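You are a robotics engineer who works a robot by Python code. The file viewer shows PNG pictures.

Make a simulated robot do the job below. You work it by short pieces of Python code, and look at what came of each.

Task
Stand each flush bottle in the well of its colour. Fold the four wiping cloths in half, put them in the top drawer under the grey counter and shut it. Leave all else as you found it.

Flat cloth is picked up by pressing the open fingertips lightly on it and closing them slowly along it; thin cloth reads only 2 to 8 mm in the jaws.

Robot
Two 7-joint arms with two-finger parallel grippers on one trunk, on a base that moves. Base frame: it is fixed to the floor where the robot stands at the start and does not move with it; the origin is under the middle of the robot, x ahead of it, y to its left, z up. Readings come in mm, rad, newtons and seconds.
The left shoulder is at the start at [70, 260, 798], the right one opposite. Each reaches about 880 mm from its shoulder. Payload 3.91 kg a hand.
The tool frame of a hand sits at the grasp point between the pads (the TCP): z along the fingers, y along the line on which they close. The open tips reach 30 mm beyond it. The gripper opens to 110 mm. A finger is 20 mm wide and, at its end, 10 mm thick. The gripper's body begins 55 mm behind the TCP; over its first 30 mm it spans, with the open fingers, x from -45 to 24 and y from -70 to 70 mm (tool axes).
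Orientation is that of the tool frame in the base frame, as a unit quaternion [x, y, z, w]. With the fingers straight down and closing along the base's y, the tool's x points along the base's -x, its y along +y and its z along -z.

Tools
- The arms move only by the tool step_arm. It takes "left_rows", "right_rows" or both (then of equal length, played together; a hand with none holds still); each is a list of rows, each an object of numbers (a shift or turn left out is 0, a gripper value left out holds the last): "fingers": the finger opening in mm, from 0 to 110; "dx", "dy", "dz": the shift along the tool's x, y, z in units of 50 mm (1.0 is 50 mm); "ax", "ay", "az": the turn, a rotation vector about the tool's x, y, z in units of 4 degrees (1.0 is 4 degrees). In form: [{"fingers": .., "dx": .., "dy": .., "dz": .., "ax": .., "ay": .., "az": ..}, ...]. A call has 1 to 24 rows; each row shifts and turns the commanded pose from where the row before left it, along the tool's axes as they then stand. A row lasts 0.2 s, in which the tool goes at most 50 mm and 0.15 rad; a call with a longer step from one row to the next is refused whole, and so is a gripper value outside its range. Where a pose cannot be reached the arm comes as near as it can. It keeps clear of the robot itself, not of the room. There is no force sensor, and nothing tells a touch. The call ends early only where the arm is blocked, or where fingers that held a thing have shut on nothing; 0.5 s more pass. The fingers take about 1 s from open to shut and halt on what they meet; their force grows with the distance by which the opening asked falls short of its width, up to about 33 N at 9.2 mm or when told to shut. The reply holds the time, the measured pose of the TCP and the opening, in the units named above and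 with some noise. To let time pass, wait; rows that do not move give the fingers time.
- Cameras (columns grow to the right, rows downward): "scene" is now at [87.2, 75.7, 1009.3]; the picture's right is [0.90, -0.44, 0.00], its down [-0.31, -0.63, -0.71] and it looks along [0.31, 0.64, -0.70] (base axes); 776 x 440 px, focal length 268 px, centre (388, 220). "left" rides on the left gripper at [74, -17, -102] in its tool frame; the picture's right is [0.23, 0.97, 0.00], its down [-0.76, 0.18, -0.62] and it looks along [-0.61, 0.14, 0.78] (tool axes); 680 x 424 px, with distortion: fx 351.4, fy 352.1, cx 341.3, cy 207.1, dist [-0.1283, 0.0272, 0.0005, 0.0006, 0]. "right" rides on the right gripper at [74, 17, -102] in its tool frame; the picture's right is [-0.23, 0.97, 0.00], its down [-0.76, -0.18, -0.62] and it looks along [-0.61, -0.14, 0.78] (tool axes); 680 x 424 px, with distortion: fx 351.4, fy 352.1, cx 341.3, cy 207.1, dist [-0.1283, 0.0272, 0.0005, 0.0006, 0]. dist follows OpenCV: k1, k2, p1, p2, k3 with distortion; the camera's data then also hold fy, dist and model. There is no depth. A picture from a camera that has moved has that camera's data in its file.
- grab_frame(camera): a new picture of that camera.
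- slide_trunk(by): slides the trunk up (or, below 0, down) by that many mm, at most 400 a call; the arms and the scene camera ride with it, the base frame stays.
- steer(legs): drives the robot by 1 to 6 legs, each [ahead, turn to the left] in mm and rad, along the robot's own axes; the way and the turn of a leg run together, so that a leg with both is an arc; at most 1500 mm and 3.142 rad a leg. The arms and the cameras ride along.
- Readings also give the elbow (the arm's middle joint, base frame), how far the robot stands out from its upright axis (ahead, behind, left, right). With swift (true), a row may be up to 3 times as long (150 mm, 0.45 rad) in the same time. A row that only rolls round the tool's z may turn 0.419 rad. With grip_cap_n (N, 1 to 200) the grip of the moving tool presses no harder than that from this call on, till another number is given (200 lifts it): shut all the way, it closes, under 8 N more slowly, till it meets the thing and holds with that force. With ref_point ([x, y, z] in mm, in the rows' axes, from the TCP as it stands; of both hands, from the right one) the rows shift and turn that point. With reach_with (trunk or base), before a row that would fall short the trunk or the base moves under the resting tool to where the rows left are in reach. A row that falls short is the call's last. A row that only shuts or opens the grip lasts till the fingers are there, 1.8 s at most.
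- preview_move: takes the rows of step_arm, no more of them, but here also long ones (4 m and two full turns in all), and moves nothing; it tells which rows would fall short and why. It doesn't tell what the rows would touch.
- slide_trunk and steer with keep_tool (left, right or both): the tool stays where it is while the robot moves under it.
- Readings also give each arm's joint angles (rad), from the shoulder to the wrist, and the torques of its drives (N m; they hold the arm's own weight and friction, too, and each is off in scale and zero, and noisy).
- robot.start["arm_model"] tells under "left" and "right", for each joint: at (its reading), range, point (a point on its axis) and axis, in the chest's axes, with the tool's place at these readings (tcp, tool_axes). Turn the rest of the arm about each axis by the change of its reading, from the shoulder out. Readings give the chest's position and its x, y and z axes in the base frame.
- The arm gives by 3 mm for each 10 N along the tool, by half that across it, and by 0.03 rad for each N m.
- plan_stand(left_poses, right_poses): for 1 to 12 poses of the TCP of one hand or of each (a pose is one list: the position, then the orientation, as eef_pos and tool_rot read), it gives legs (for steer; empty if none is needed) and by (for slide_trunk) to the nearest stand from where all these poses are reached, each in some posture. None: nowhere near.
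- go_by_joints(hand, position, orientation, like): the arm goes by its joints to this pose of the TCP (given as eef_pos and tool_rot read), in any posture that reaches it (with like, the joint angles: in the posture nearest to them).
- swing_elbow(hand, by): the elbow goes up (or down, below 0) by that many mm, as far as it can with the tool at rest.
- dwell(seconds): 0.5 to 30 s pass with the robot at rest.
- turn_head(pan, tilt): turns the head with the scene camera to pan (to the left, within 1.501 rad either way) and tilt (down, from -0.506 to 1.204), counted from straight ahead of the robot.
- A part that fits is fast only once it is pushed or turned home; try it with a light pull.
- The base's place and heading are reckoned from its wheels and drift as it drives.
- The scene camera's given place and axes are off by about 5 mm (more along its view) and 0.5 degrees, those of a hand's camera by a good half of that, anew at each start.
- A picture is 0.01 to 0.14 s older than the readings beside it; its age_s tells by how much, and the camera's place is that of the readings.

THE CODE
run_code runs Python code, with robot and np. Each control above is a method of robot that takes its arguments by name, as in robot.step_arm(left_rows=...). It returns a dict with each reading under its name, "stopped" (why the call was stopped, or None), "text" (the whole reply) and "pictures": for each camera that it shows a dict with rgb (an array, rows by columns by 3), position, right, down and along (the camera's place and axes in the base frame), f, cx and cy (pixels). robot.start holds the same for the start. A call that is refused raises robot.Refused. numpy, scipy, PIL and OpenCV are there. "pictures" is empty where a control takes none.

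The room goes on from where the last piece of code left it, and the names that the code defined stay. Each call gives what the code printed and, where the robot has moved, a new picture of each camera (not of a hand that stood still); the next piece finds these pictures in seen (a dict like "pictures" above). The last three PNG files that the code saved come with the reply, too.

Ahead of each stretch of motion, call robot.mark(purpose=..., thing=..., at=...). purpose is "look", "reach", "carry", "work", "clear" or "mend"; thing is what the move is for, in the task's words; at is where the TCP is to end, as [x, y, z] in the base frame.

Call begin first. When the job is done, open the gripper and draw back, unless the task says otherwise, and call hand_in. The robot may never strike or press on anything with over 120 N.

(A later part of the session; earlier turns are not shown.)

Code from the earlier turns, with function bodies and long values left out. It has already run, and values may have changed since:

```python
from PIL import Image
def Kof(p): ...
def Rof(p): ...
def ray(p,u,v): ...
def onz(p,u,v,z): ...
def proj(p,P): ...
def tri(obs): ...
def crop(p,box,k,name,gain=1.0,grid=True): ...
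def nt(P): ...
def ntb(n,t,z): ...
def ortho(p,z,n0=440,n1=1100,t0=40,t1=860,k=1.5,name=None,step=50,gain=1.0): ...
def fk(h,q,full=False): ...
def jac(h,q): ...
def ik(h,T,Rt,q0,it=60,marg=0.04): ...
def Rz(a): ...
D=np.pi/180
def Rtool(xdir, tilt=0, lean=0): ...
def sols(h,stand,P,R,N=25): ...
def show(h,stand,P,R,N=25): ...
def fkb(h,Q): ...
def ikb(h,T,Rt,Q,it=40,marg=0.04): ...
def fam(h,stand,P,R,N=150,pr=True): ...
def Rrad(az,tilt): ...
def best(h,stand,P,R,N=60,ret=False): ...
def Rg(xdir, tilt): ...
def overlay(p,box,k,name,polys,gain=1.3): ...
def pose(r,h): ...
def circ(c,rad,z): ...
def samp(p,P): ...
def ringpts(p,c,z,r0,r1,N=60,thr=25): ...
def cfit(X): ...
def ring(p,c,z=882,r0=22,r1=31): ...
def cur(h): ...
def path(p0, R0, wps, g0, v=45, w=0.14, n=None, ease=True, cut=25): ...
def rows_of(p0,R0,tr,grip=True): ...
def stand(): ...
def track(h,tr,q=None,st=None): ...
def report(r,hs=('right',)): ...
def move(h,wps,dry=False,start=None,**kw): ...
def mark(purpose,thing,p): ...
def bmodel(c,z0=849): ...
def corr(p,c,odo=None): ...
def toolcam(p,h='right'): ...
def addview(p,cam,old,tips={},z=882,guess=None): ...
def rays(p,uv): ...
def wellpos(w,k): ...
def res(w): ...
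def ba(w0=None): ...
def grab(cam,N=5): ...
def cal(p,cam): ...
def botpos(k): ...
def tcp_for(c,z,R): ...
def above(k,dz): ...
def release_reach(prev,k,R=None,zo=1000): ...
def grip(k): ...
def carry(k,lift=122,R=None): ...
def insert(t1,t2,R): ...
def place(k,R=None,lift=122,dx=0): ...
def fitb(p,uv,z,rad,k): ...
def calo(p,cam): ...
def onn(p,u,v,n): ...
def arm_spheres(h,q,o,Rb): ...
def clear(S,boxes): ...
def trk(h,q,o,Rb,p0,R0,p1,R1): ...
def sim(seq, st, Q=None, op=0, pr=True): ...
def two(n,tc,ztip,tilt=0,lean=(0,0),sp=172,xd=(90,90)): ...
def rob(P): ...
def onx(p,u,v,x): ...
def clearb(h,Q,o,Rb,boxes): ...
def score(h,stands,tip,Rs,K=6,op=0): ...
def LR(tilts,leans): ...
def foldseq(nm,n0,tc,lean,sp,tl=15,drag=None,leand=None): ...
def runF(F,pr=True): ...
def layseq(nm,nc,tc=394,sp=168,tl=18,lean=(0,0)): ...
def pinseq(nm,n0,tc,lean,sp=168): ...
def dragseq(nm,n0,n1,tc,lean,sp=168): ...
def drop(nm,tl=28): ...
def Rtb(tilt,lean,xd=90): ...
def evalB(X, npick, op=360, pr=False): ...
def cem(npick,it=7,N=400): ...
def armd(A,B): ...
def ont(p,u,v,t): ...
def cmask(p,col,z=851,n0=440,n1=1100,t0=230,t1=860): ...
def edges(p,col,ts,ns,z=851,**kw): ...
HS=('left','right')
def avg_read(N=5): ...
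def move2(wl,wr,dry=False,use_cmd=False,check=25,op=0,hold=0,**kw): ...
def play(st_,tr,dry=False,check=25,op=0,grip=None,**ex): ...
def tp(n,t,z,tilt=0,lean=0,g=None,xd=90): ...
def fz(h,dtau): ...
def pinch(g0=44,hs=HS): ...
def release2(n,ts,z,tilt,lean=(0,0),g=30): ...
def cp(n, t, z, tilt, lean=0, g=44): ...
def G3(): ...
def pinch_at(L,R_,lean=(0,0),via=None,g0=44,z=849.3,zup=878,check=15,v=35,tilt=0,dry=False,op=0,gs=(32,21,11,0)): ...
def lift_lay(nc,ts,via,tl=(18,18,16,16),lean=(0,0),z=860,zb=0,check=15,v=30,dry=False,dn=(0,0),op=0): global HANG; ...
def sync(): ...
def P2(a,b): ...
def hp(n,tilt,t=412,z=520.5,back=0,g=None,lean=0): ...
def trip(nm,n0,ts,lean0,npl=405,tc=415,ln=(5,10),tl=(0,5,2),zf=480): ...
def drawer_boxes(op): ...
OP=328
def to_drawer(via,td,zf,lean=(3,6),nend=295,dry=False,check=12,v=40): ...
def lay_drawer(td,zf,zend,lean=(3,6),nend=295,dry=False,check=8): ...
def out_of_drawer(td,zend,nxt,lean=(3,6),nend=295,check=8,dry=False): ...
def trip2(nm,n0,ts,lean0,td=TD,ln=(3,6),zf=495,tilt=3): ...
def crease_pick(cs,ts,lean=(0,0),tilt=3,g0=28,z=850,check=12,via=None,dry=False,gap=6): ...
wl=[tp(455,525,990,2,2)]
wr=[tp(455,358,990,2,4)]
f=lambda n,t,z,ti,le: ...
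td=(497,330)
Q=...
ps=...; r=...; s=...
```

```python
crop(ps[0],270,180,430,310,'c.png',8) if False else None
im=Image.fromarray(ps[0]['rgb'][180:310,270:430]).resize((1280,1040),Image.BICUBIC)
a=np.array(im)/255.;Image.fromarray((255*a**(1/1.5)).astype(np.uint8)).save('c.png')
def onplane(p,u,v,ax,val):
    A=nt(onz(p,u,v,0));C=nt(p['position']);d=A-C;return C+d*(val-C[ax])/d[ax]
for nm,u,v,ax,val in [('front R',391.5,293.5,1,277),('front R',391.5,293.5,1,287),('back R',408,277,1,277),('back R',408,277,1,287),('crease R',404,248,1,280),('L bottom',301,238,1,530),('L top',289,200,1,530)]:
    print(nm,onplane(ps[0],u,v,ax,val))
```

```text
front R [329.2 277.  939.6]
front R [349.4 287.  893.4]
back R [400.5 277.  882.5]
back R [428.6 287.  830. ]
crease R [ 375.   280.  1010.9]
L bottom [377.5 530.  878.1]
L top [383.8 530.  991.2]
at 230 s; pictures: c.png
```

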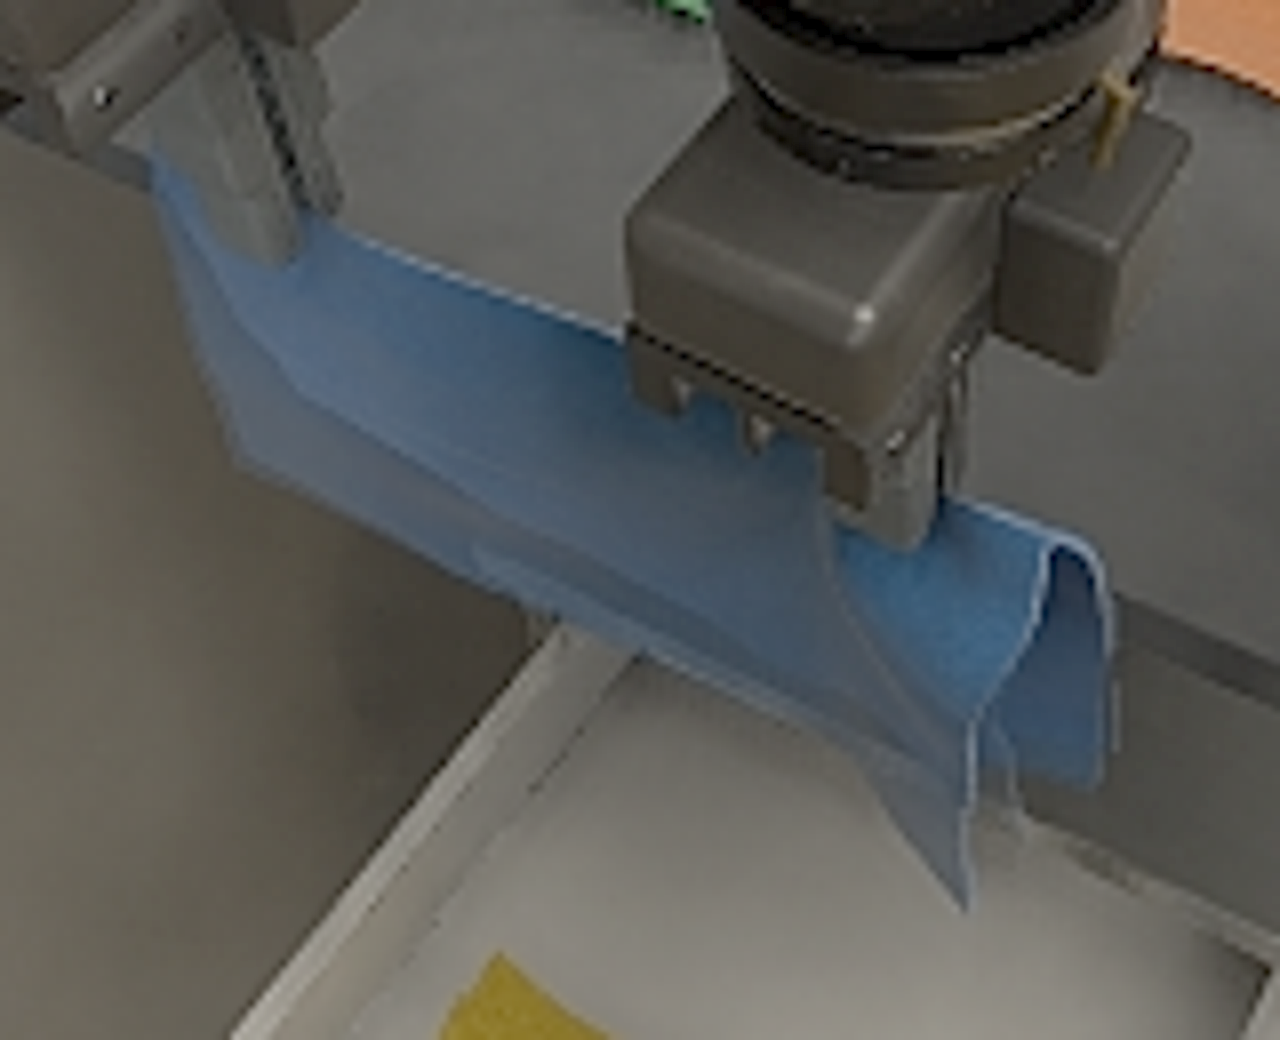

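```python
def lay_path(td,zf,zend,lean=(3,6),nend=297,npl=452,tpl=17):
    return [[tp(380,td[i],zf+380,0,lean[i]),tp(388,td[i],zf+235,7,lean[i]),tp(npl-12,td[i],zf+150,tpl-2,lean[i]),tp(npl,td[i],zf+124,tpl,lean[i])] for i in(0,1)],\
           [[tp(nend+122,td[i],zf+106,14,lean[i]),tp(nend+88,td[i],zf+92,10,lean[i]),tp(nend+48,td[i],zf+62,6,lean[i]),tp(nend+17,td[i],zend+22,3,lean[i]),tp(nend,td[i],zend,2,lean[i])] for i in(0,1)]
td=(500,333)
A,Bw=lay_path(td,492,506)
move2(A[0],A[1],use_cmd=True,v=40,cut=30,check=12,op=OP,dry=True)
move2(A[0]+Bw[0],A[1]+Bw[1],use_cmd=True,v=30,cut=15,check=8,op=OP,dry=True)
Q=sim([(str(k),*P2(a,b)) for k,(a,b) in enumerate(zip(A[0]+Bw[0],A[1]+Bw[1]))],(34.1,128.3,25.14,1147.3),op=OP)
```

```text
11 rows left: ik True clear (16, 'counter21') q [1.4, 0.3, -2.2, 1.6, -0.7, -0.4, 0.7] right: ik True clear (15, 'counter21') q [1.4, -0.3, -2.4, 1.5, -0.9, -0.4, -0.9] arms 32 
21 rows left: ik True clear (12, 'dfront10') q [1.2, 0.4, -2.4, 1.6, -0.6, -0.4, 0.7] right: ik True clear (11, 'dfront10') q [1.1, -0.4, -2.4, 1.3, -0.7, -0.3, -1.0] arms 32 
0              l ok  [2.0,0.4,-2.1,2.0,-1.1,0.1,1.1]        86 lwall4      | r ok  [1.9,-0.1,-1.9,2.0,-1.1,0.1,-0.7]     103 counter14   | arms 33
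1              l ok  [1.6,0.4,-2.2,1.9,-1.0,-0.3,1.0]       24 counter14   | r ok  [1.6,-0.2,-2.2,1.8,-1.0,-0.2,-0.7]     24 counter14   | arms 33
2              l ok  [1.4,0.3,-2.2,1.7,-0.7,-0.4,0.8]       17 counter21   | r ok  [1.5,-0.2,-2.3,1.6,-0.9,-0.4,-0.8]     17 counter15   | arms 32
3              l ok  [1.4,0.3,-2.2,1.6,-0.7,-0.4,0.7]       27 counter8    | r ok  [1.4,-0.3,-2.4,1.5,-0.9,-0.4,-0.9]     27 counter8    | arms 32
4              l ok  [1.4,0.3,-2.3,1.6,-0.7,-0.4,0.8]       48 counter7    | r ok  [1.4,-0.3,-2.4,1.5,-0.9,-0.4,-0.9]     49 counter7    | arms 32
5              l ok  [1.3,0.4,-2.3,1.6,-0.7,-0.4,0.8]       58 counter7    | r ok  [1.3,-0.3,-2.4,1.5,-0.9,-0.4,-0.9]     60 counter7    | arms 32
6              l ok  [1.3,0.4,-2.3,1.6,-0.7,-0.4,0.8]       66 counter7    | r ok  [1.2,-0.3,-2.4,1.4,-0.8,-0.4,-0.9]     62 counter6    | arms 33
7              l ok  [1.2,0.4,-2.3,1.6,-0.7,-0.4,0.8]       37 dfront10    | r ok  [1.1,-0.3,-2.4,1.3,-0.8,-0.4,-1.0]     35 dfront10    | arms 33
8              l ok  [1.2,0.4,-2.4,1.6,-0.6,-0.4,0.7]       12 dfront10    | r ok  [1.1,-0.4,-2.4,1.3,-0.7,-0.3,-1.0]     11 dfront10    | arms 33
at 232 s; pictures: scene
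```

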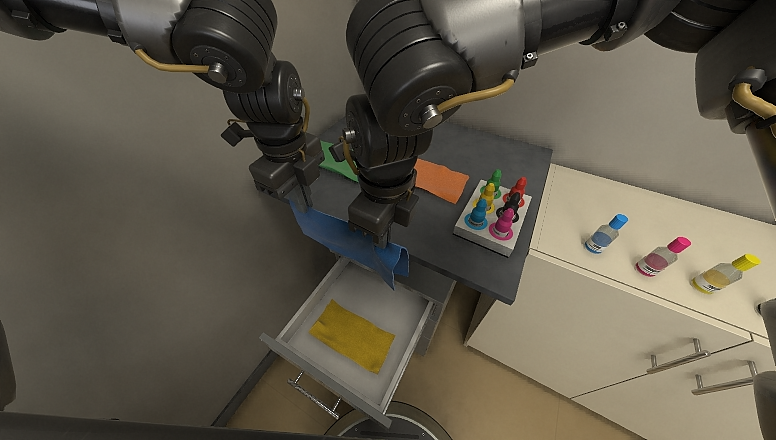

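```python
mark('carry','blue wiping cloth',(297,416,536))
r=move2(A[0],A[1],use_cmd=True,v=40,cut=30,check=12,op=OP)
ps=G3()
crop(ps[0],(270,230,450,400),6,'c.png',1.4)
```

```text
11 rows left: ik True clear (16, 'counter21') q [1.4, 0.3, -2.2, 1.6, -0.7, -0.4, 0.7] right: ik True clear (15, 'counter21') q [1.4, -0.3, -2.4, 1.5, -0.9, -0.4, -0.9] arms 32 
left t=234.9 [442.1 498.7 645.1] grip 3.7 q [1.36, 0.34, -2.19, 1.58, -0.7, -0.44, 0.72] elbow [ 261.5  636.  1052. ]
right t=234.9 [442.6 329.1 645.2] grip 3.0 q [1.29, -0.15, -2.15, 1.46, -1.07, -0.52, -1.04] elbow [ 489.3  146.1 1029. ]
   left err [-1.1  0.2  0.5] 0.004 tip z 616.4 tau [21.92, 1.74, 5.22, 0.33]
   right err [-0.6 -0.9  0.7] 0.002 tip z 616.7 tau [19.19, -2.59, 7.34, 1.38]
at 235 s; pictures: scene, right, left, c.png
```

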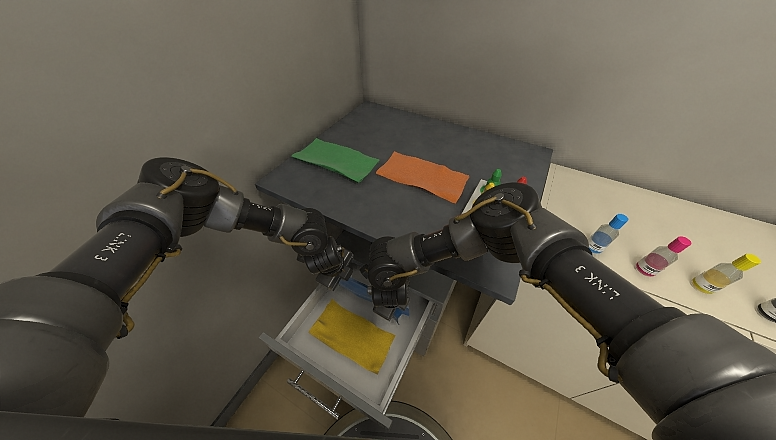

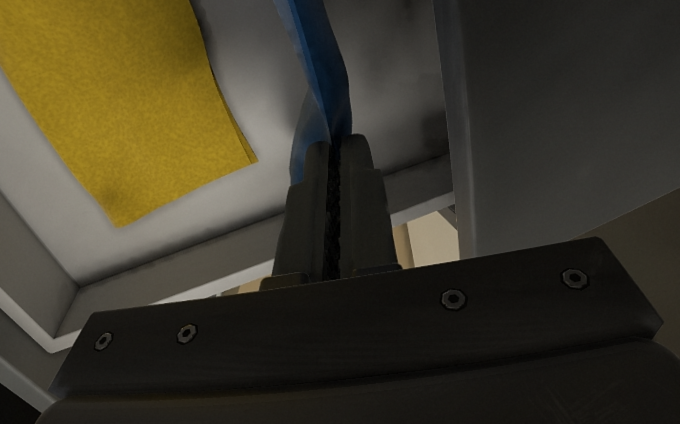

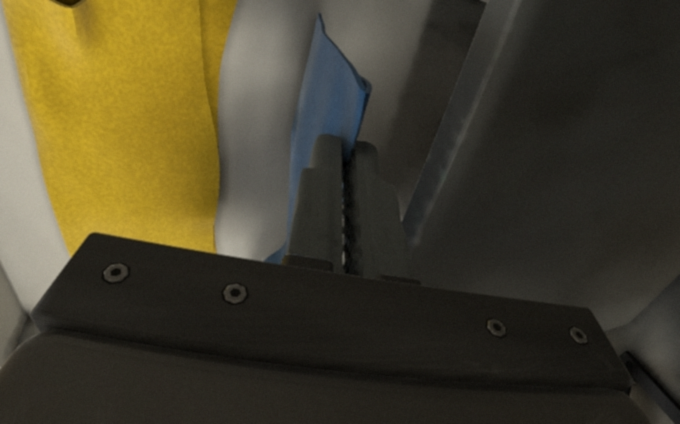

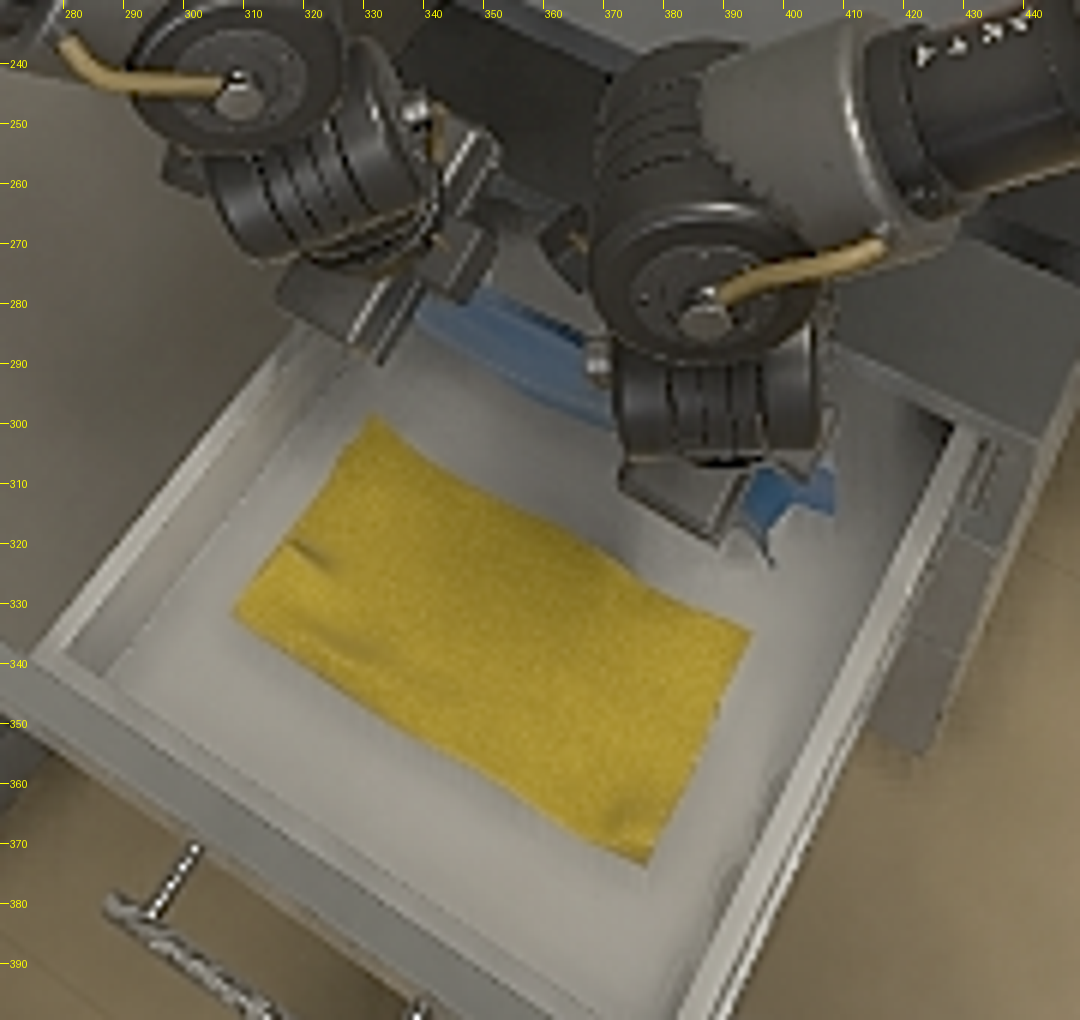

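```python
r=move2(Bw[0],Bw[1],use_cmd=True,v=22,cut=12,check=8,op=OP)
ps=G3()
crop(ps[0],(270,230,450,400),6,'c.png',1.4)
```

```text
10 rows left: ik True clear (12, 'dfront10') q [1.1, 0.4, -2.3, 1.6, -0.7, -0.4, 0.7] right: ik True clear (11, 'dfront10') q [1.0, -0.3, -2.2, 1.2, -0.9, -0.5, -1.2] arms 32 
left t=237.7 [295.  498.8 536.4] grip 3.7 q [1.07, 0.43, -2.15, 1.54, -0.76, -0.5, 0.64] elbow [204.4 642.7 963. ]
right t=237.7 [295.4 329.1 536.2] grip 3.0 q [0.93, -0.22, -2.1, 1.23, -0.92, -0.54, -1.26] elbow [416.7 139.3 918. ]
   left err [-1.   0.4  0.5] 0.006 tip z 506.5 tau [17.96, 2.88, 3.72, 1.62]
   right err [-0.6 -0.8  0.4] 0.004 tip z 506.4 tau [14.24, -7.08, 6.44, 2.99]
at 238 s; pictures: scene, right, left, c.png
```

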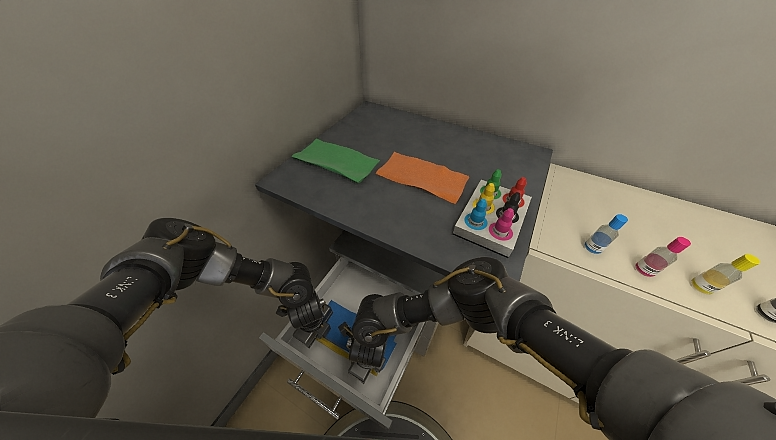

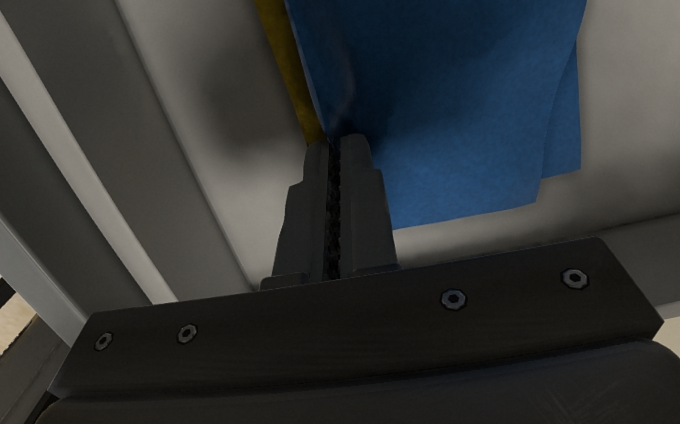

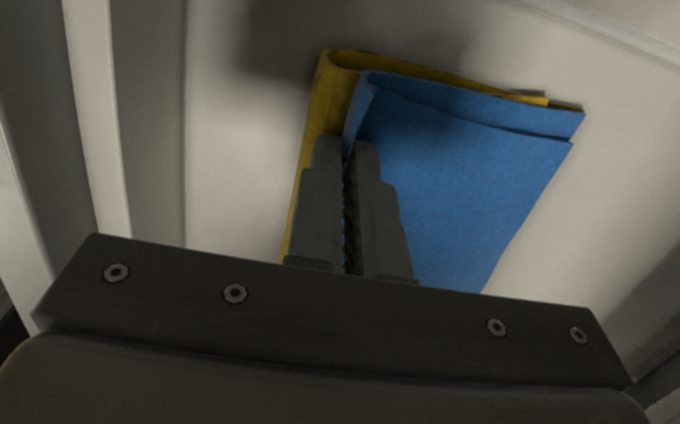

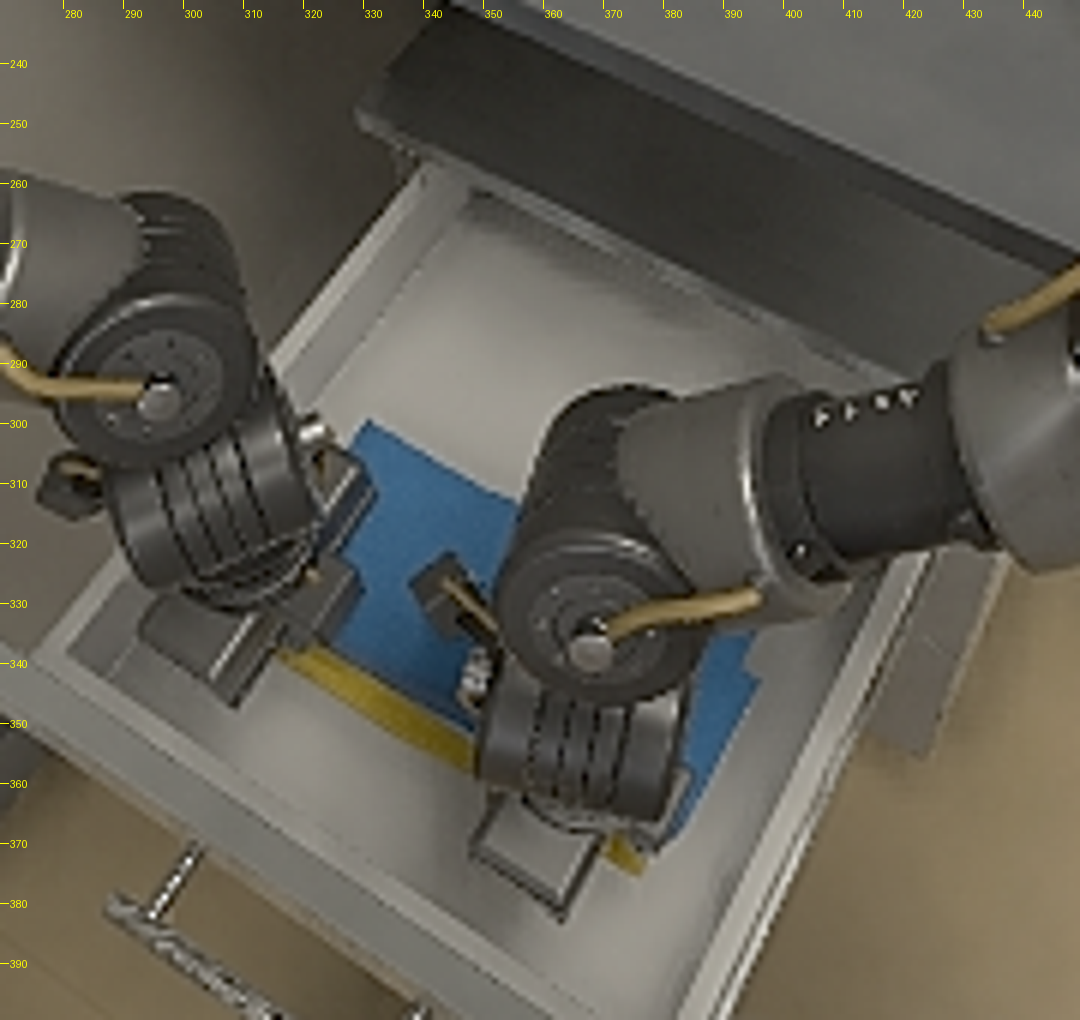

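```python
ortho(ps[0],853,560,900,220,820,2,'o.png')
print(edges(ps[0],'orange',[275,290,310,350,390,430,480,500,512],[690,720,760,790],z=853))
print(edges(ps[0],'green',[545,562,580,640,700,735,770],[640,680,720],z=853))
crop(ps[0],(280,125,480,215),7,'c.png',1.2)
```

```text
({'t275': (668, 804), 't290': (670, 804), 't310': (672, 804), 't350': (682, 814), 't390': (680, 812), 't430': (674, 812), 't480': (674, 806), 't500': (674, 806), 't512': (676, 806)}, {'n690': (264, 520), 'n720': (264, 518), 'n760': (266, 516), 'n790': (266, 520)})
({'t545': (620, 744), 't562': (622, 744), 't580': (626, 742), 't640': (626, 754), 't700': (628, 752), 't735': (626, 748), 't770': (628, 748)}, {'n640': (532, 794), 'n680': (530, 784), 'n720': (532, 786)})
at 238 s; pictures: o.png, c.png
```

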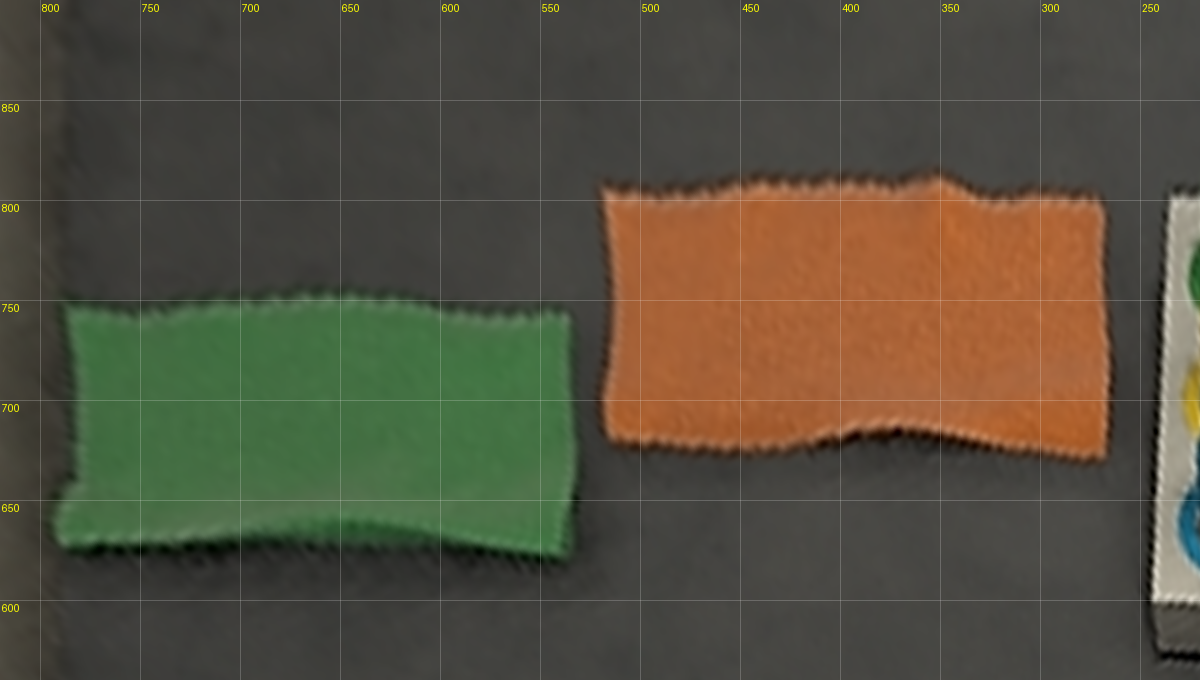

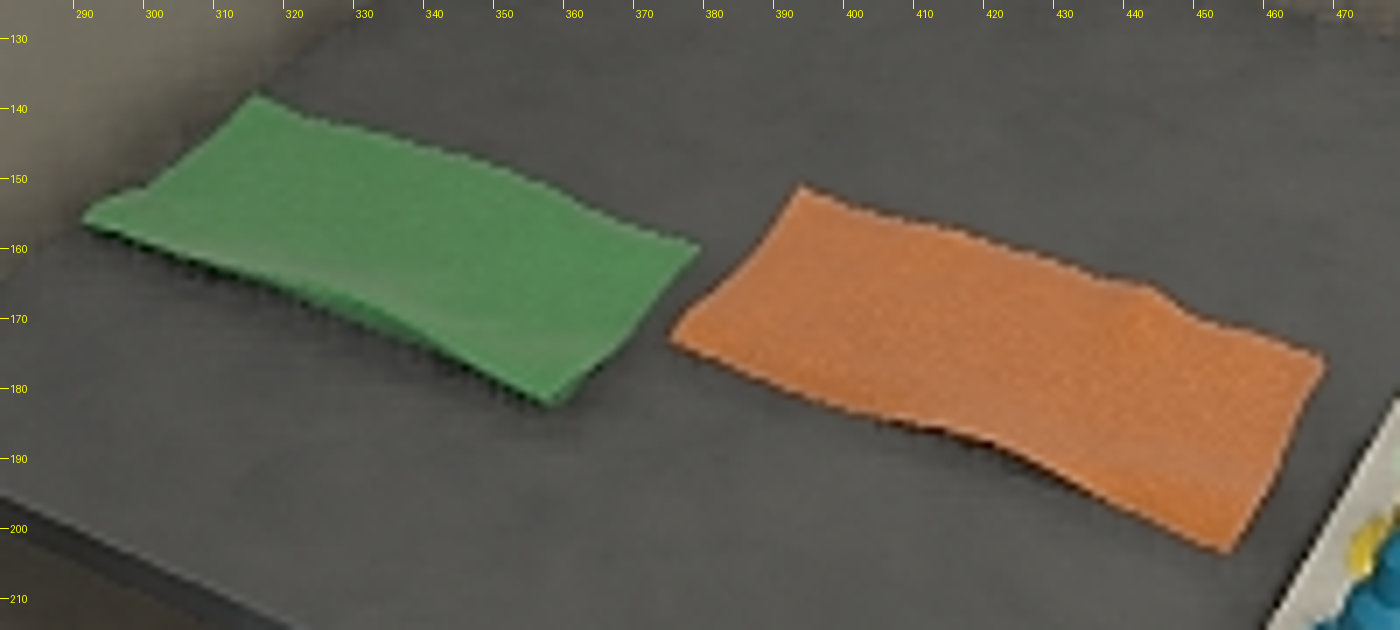

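```python
def stand_at(d): return (34.1+d*np.cos(25.14*D),128.3+d*np.sin(25.14*D),25.14,1147.3)
f=lambda n,t,z,ti,le:P2(tp(n,t[0],z,ti,le[0]),tp(n,t[1],z,ti,le[1]))
ts=(477,308)
Q0=sim([('up',*f(322,td,736,0,(3,6))),('out',*f(380,td,930,0,(0,0))),('hover',*f(610,ts,925,6,(0,0)))],stand_at(0),op=OP)
for d in(90,100,110,120):
    print(d)
    sim([('hover',*f(610,ts,925,6,(0,0))),('over',*f(680,ts,876,3,(0,0))),('pinch',*f(691,ts,851,3,(0,0))),('lift',*f(700,ts,945,12,(0,0))),('lift',*f(695,ts,990,15,(0,0)))],stand_at(d),Q=Q0,op=OP)
```

```text
up             l ok  [1.5,0.5,-2.0,2.1,-1.2,-0.3,1.1]       46 dfront10    | r ok  [1.3,-0.1,-1.7,1.8,-1.4,-0.3,-0.7]     22 counter4    | arms 33
out            l ok  [1.9,0.5,-1.8,2.0,-1.4,0.2,1.1]        52 lwall4      | r ok  [1.8,-0.1,-1.6,1.8,-1.4,0.2,-0.8]      70 counter14   | arms 30
hover          l ok  [1.8,-0.0,-2.0,0.9,-1.3,0.4,0.5]       79 lwall4      | r ok  [1.9,0.1,-1.9,1.3,-1.4,0.2,-1.5]       68 bottles12   | arms 22
90
hover          l ok  [1.8,0.2,-1.8,1.5,-1.4,0.2,0.9]       119 lwall4      | r ok  [1.9,0.2,-1.7,1.8,-1.4,0.2,-1.1]       68 bottles12   | arms 31
over           l ok  [1.7,-0.1,-2.0,0.9,-1.3,0.4,0.6]      106 counter10   | r ok  [1.8,0.2,-1.8,1.5,-1.4,0.2,-1.4]       42 bottles10   | arms 27
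pinch          l ok  [1.7,-0.1,-2.0,0.8,-1.3,0.4,0.5]       81 counter16   | r ok  [1.7,0.2,-1.9,1.4,-1.3,0.1,-1.5]       42 bottles10   | arms 24
lift           l ok  [1.8,-0.0,-1.9,1.0,-1.3,0.3,0.6]      109 counter16   | r ok  [1.9,0.2,-1.8,1.5,-1.4,0.1,-1.4]       42 bottles10   | arms 31
lift           l ok  [1.9,0.0,-1.8,1.1,-1.3,0.2,0.7]       162 lwall4      | r ok  [2.0,0.2,-1.8,1.6,-1.4,0.2,-1.3]       88 bottles10   | arms 31
100
hover          l ok  [1.8,0.2,-1.8,1.5,-1.4,0.2,0.9]       110 lwall4      | r ok  [1.9,0.2,-1.7,1.8,-1.4,0.2,-1.1]       68 bottles12   | arms 31
over           l ok  [1.7,-0.1,-1.9,1.0,-1.3,0.3,0.6]      106 counter16   | r ok  [1.8,0.2,-1.8,1.5,-1.4,0.1,-1.4]       42 bottles10   | arms 31
pinch          l ok  [1.7,-0.1,-2.0,0.9,-1.3,0.3,0.6]       81 counter16   | r ok  [1.7,0.2,-1.9,1.5,-1.3,0.1,-1.4]       42 bottles10   | arms 28
lift           l ok  [1.9,0.0,-1.8,1.1,-1.3,0.2,0.7]       108 counter16   | r ok  [1.9,0.2,-1.8,1.6,-1.4,0.1,-1.3]       42 bottles10   | arms 31
lift           l ok  [1.9,0.1,-1.8,1.2,-1.3,0.2,0.7]       151 lwall4      | r ok  [2.0,0.2,-1.8,1.6,-1.4,0.2,-1.3]       88 bottles10   | arms 31
110
hover          l ok  [1.8,0.2,-1.8,1.6,-1.4,0.2,0.9]       102 lwall4      | r ok  [1.9,0.2,-1.7,1.9,-1.4,0.2,-1.0]       68 bottles12   | arms 31
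over           l ok  [1.8,-0.0,-1.9,1.0,-1.3,0.3,0.7]      106 counter16   | r ok  [1.8,0.2,-1.8,1.6,-1.4,0.1,-1.3]       42 bottles10   | arms 31
pinch          l ok  [1.7,-0.1,-1.9,0.9,-1.3,0.3,0.6]       81 counter16   | r ok  [1.7,0.2,-1.9,1.5,-1.3,0.1,-1.4]       42 bottles10   | arms 31
lift           l ok  [1.9,0.0,-1.8,1.2,-1.3,0.2,0.7]       108 counter16   | r ok  [1.9,0.2,-1.8,1.6,-1.4,0.1,-1.3]       42 bottles10   | arms 31
lift           l ok  [1.9,0.1,-1.8,1.3,-1.3,0.2,0.8]       141 lwall4      | r ok  [2.0,0.2,-1.8,1.7,-1.4,0.2,-1.3]       88 bottles10   | arms 31
120
hover          l ok  [1.8,0.2,-1.7,1.6,-1.4,0.2,1.0]        95 lwall4      | r ok  [1.9,0.2,-1.7,1.9,-1.4,0.2,-1.0]       68 bottles12   | arms 31
over           l ok  [1.7,-0.0,-1.9,1.1,-1.3,0.3,0.7]      106 counter16   | r ok  [1.8,0.2,-1.8,1.6,-1.4,0.1,-1.3]       42 bottles10   | arms 31
pinch          l ok  [1.7,-0.1,-1.9,1.0,-1.3,0.3,0.7]       81 counter16   | r ok  [1.7,0.2,-1.8,1.6,-1.3,0.1,-1.4]       42 bottles10   | arms 31
lift           l ok  [1.9,0.1,-1.8,1.2,-1.3,0.2,0.8]       108 counter16   | r ok  [1.9,0.2,-1.8,1.7,-1.4,0.1,-1.3]       42 bottles10   | arms 31
lift           l ok  [1.9,0.1,-1.7,1.3,-1.3,0.2,0.8]       131 lwall4      | r ok  [2.0,0.2,-1.8,1.7,-1.4,0.2,-1.2]       88 bottles10   | arms 31
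at 238 s; pictures: none, as the robot has not moved
```

```python
nxt=([tp(470,490,935,2,0,32),tp(610,477,925,5,0,30)],[tp(470,321,935,2,0,32),tp(610,308,925,5,0,30)])
out_of_drawer(td,506,nxt,nend=297,dry=True)
mark('clear','blue wiping cloth',(380,416,960))
r=move2(*[[tp(297,td[i],509,2,(3,6)[i],30)] for i in(0,1)],use_cmd=True,n=2,ease=False,hold=2,check=8,op=OP)
if r is not None:
    W=[[tp(297,td[i],551,2,(3,6)[i],32),tp(322,td[i],736,0,(3,6)[i],32),tp(380,td[i],925,0,0,32)]+nxt[i] for i in(0,1)]
    mark('reach','orange wiping cloth',(610,392,955))
    r=move2(*W,use_cmd=True,v=44,cut=35,check=8,op=OP)
ps=G3()
ortho(ps[0],495,180,560,200,640,2,'o.png')
```

```text
17 rows left: ik True clear (27, 'dfront10') q [1.8, -0.1, -2.0, 0.8, -1.3, 0.5, 0.5] right: ik True clear (18, 'counter4') q [1.9, 0.1, -1.9, 1.3, -1.4, 0.3, -1.5] arms 19 
4 rows left: ik True clear (13, 'dfront10') q [1.1, 0.4, -2.2, 1.5, -0.8, -0.5, 0.6] right: ik True clear (12, 'dfront10') q [0.9, -0.2, -2.1, 1.2, -0.9, -0.5, -1.3] arms 33 
left t=238.6 [295.4 498.3 539.6] grip 30.0 q [1.08, 0.43, -2.15, 1.56, -0.77, -0.5, 0.64] elbow [204.8 643.8 965. ]
right t=238.6 [295.2 329.2 539.4] grip 30.0 q [0.94, -0.22, -2.1, 1.24, -0.92, -0.54, -1.25] elbow [418.9 139.6 919. ]
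   left err [-0.5 -0.1  0.7] 0.006 tip z 509.7 tau [17.72, 1.6, 4.29, 1.68]
   right err [-0.7 -0.7  0.6] 0.004 tip z 509.6 tau [14.85, -7.13, 6.66, 2.63]
16 rows left: ik True clear (31, 'dfront10') q [1.8, -0.1, -2.0, 0.8, -1.3, 0.5, 0.5] right: ik True clear (19, 'counter4') q [1.9, 0.1, -1.9, 1.3, -1.4, 0.3, -1.5] arms 19 
left t=242.3 [606.5 477.  955.1] grip 30.0 q [1.87, -0.08, -2.16, 0.88, -1.2, 0.58, 0.56] elbow [ 338.9  496.6 1243.1]
right t=242.3 [606.5 307.5 956.2] grip 30.0 q [1.97, 0.05, -2.09, 1.38, -1.18, 0.4, -1.39] elbow [ 525.    80.2 1282. ]
   left err [-0.9  0.   0.2] 0.006 tip z 925.2 tau [26.1, 2.78, 3.79, -4.89]
   right err [-0.9 -0.5  1.3] 0.004 tip z 926.3 tau [23.39, 1.32, 7.06, -2.89]
at 242 s; pictures: scene, right, left, o.png
```

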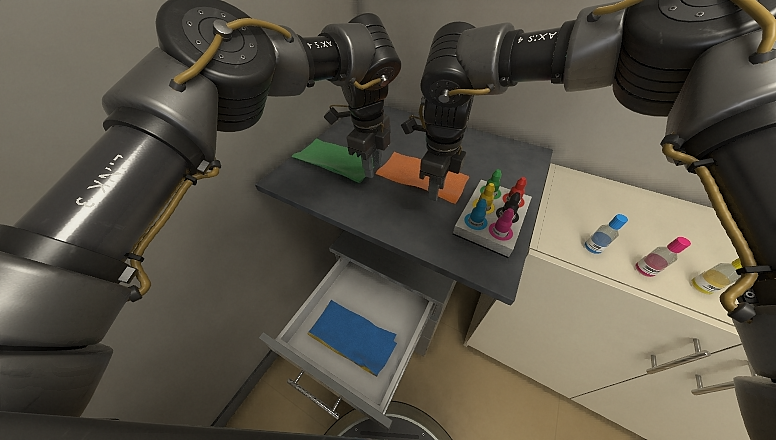

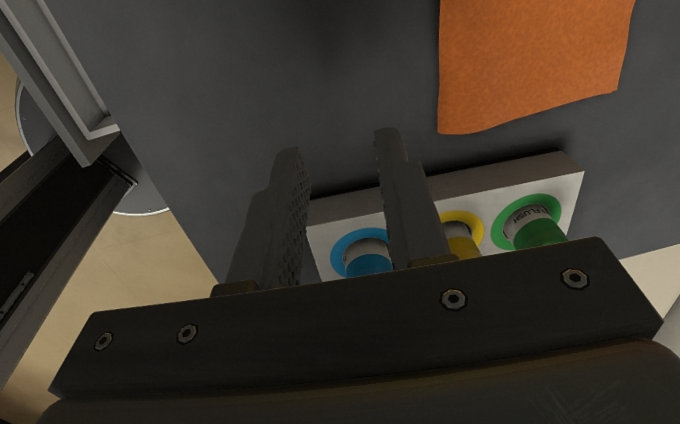

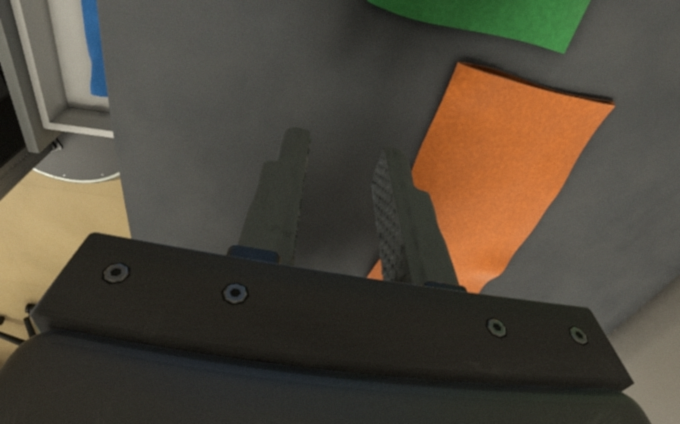

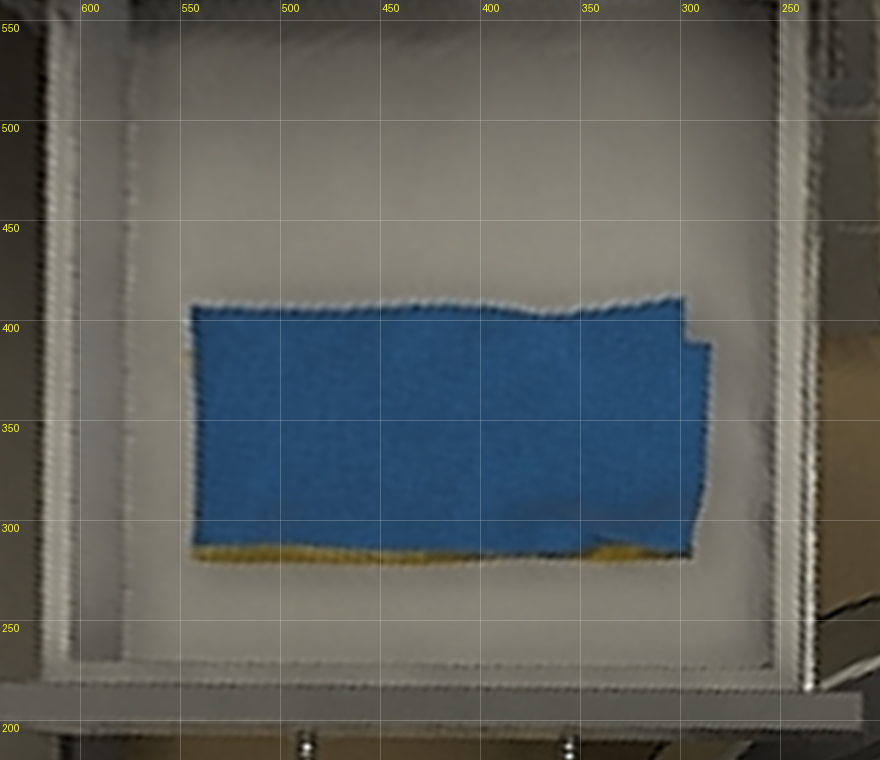

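```python
mark('reach','orange wiping cloth',(610,392,955))
r=robot.steer(legs=[[100,0]],keep_tool='both');report(r,HS);sync()
s=stand();print(s[0],np.degrees(np.arctan2(s[1][1,0],s[1][0,0])))
ps=G3()
for p in ps: print(edges(p,'orange',[275,290,308,330,350,390,430,460,477,500,512],[690,720,760,790],z=853))
a=ortho(ps[1],853,620,840,380,560,3,'a.png');b=ortho(ps[2],853,620,840,230,410,3,'b.png')
Image.fromarray(np.hstack([np.array(Image.open('a.png')),np.array(Image.open('b.png'))])).save('c.png')
import os;os.remove('a.png');os.remove('b.png')
```

```text
left t=245.4 [609.9 475.7 955.2] grip 30.0 q [1.93, 0.14, -1.94, 1.52, -1.22, 0.3, 0.95] elbow [ 393.1  608.9 1270. ]
right t=245.4 [609.  306.2 955.4] grip 30.0 q [2.02, 0.15, -1.97, 1.85, -1.19, 0.26, -1.04] elbow [ 625.1   83.5 1299. ]
[ 125.6  170.4 1146.7] 24.989869789940254
({'t275': (668, 802), 't290': (670, 754), 't308': (672, 754), 't330': None, 't350': None, 't390': (682, 736), 't430': (674, 810), 't460': (674, 808), 't477': (674, 806), 't500': (676, 804), 't512': (678, 808)}, {'n690': (264, 518), 'n720': (262, 516), 'n760': (266, 514), 'n790': (264, 518)})
({'t275': None, 't290': None, 't308': (788, 802), 't330': (766, 810), 't350': (750, 810), 't390': (720, 810), 't430': (682, 810), 't460': (678, 806), 't477': (678, 804), 't500': (678, 804), 't512': (680, 806)}, {'n690': (420, 514), 'n720': (388, 512), 'n760': (336, 512), 'n790': (304, 514)})
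({'t275': (670, 798), 't290': (672, 798), 't308': (674, 798), 't330': (676, 770), 't350': None, 't390': None, 't430': None, 't460': None, 't477': None, 't500': None, 't512': None}, {'n690': (260, 344), 'n720': (262, 338), 'n760': (266, 330), 'n790': (268, 326)})
at 245 s; pictures: scene, left, c.png
```

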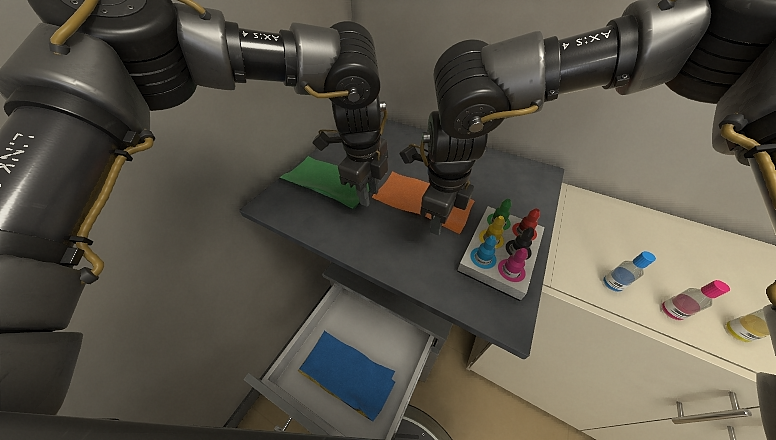

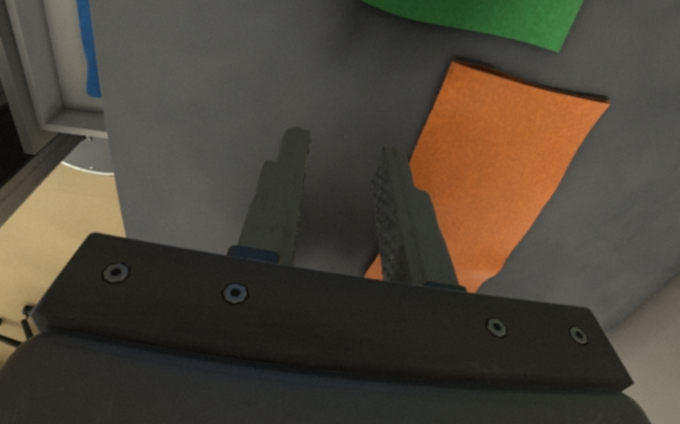

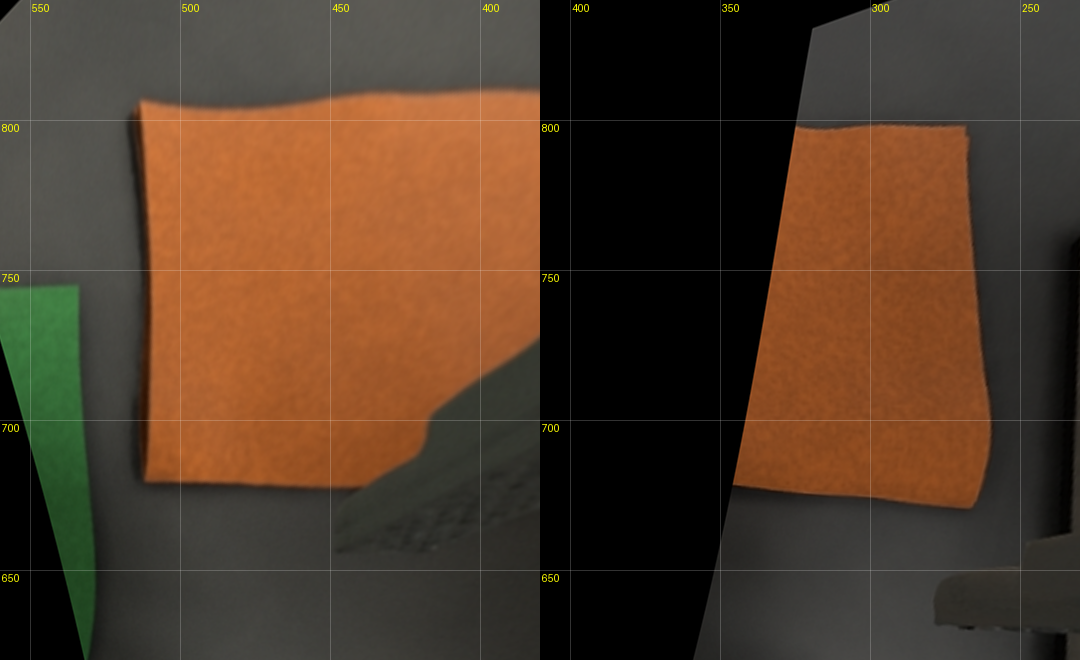

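```python
mark('reach','orange wiping cloth',(690,391,880))
r=crease_pick((676,673),(475,307))
ps=G3()
crop(ps[0],(330,140,500,260),6,'c.png',1.2)
```

```text
5 rows left: ik True clear (94, 'counter10') q [1.8, -0.1, -2.1, 1.0, -1.2, 0.4, 0.7] right: ik True clear (41, 'bottles10') q [1.9, 0.2, -2.1, 1.6, -1.1, 0.3, -1.3] arms 28 
left t=246.8 [681.7 474.4 893.8] grip 30.0 q [1.78, -0.08, -2.09, 1.01, -1.17, 0.43, 0.7] elbow [ 438.   538.6 1211. ]
right t=246.8 [679.1 306.4 893.9] grip 30.0 q [1.88, 0.17, -2.09, 1.58, -1.12, 0.25, -1.31] elbow [ 643.8   85.3 1248. ]
   left err [-0.7 -0.6 -0.2] 0.002 tip z 863.8 tau [26.15, 2.29, 4.57, -3.89]
   right err [-0.3 -0.6 -0.1] 0.003 tip z 863.9 tau [22.91, 0.67, 8.11, -1.63]
9 rows left: ik True clear (80, 'counter10') q [1.8, -0.1, -2.1, 0.9, -1.2, 0.5, 0.7] right: ik True clear (41, 'bottles10') q [1.9, 0.2, -2.1, 1.5, -1.1, 0.2, -1.3] arms 25 
left t=249.3 [690.9 474.  883.5] grip 7.8 q [1.75, -0.13, -2.13, 0.9, -1.16, 0.47, 0.66] elbow [ 444.9  522.3 1198. ]
right t=249.3 [687.1 307.5 884.4] grip 7.0 q [1.86, 0.16, -2.1, 1.54, -1.11, 0.25, -1.34] elbow [ 645.4   86.8 1239. ]
   left err [-2.5 -1.   3. ] 0.004 tip z 853.5 tau [25.08, 1.84, 3.3, -4.81]
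   right err [-3.4  0.5  3.9] 0.004 tip z 854.4 tau [19.93, 2.23, 4.78, -3.07]
at 249 s; pictures: scene, right, left, c.png
```

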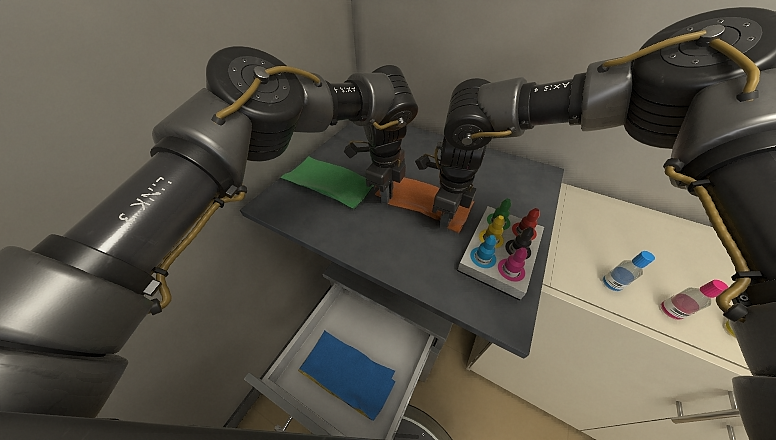

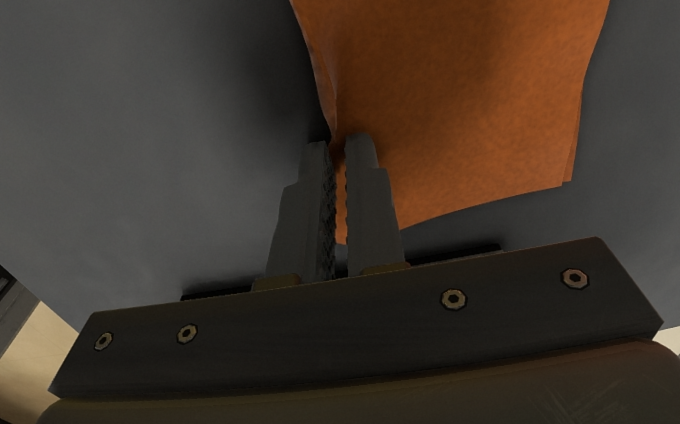

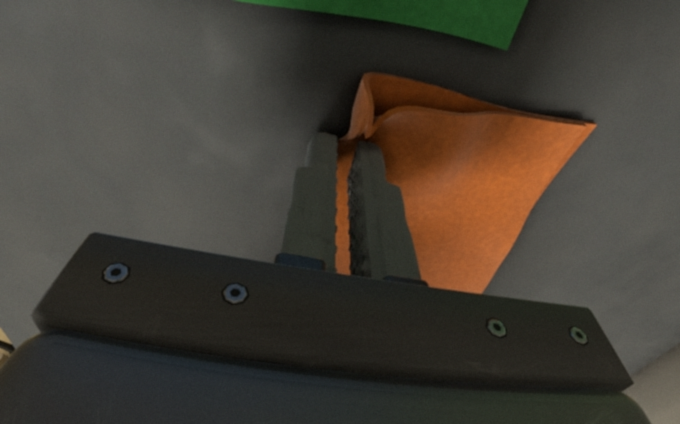

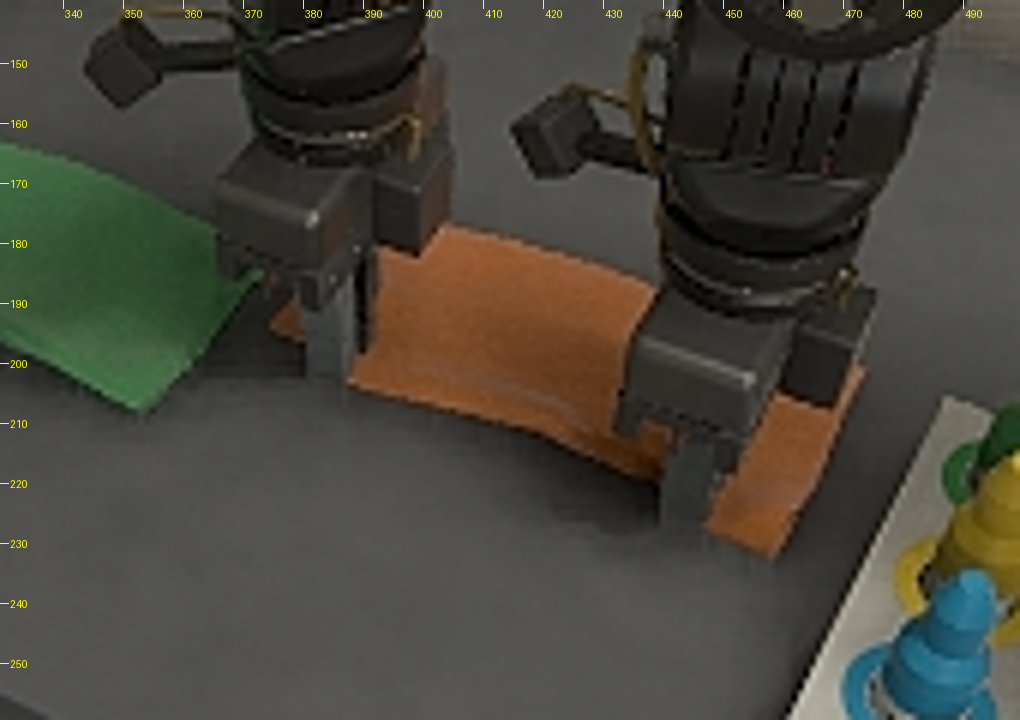

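```python
g=robot.grab_frame(camera='left');print({k:g[k] for k in g if 'grip' in k})
ps=G3()
crop(ps[1],(290,50,470,200),6,'a.png',1.5);crop(ps[2],(260,40,440,260),5,'b.png',1.5)
```

```text
{}
at 249 s; pictures: a.png, b.png
```

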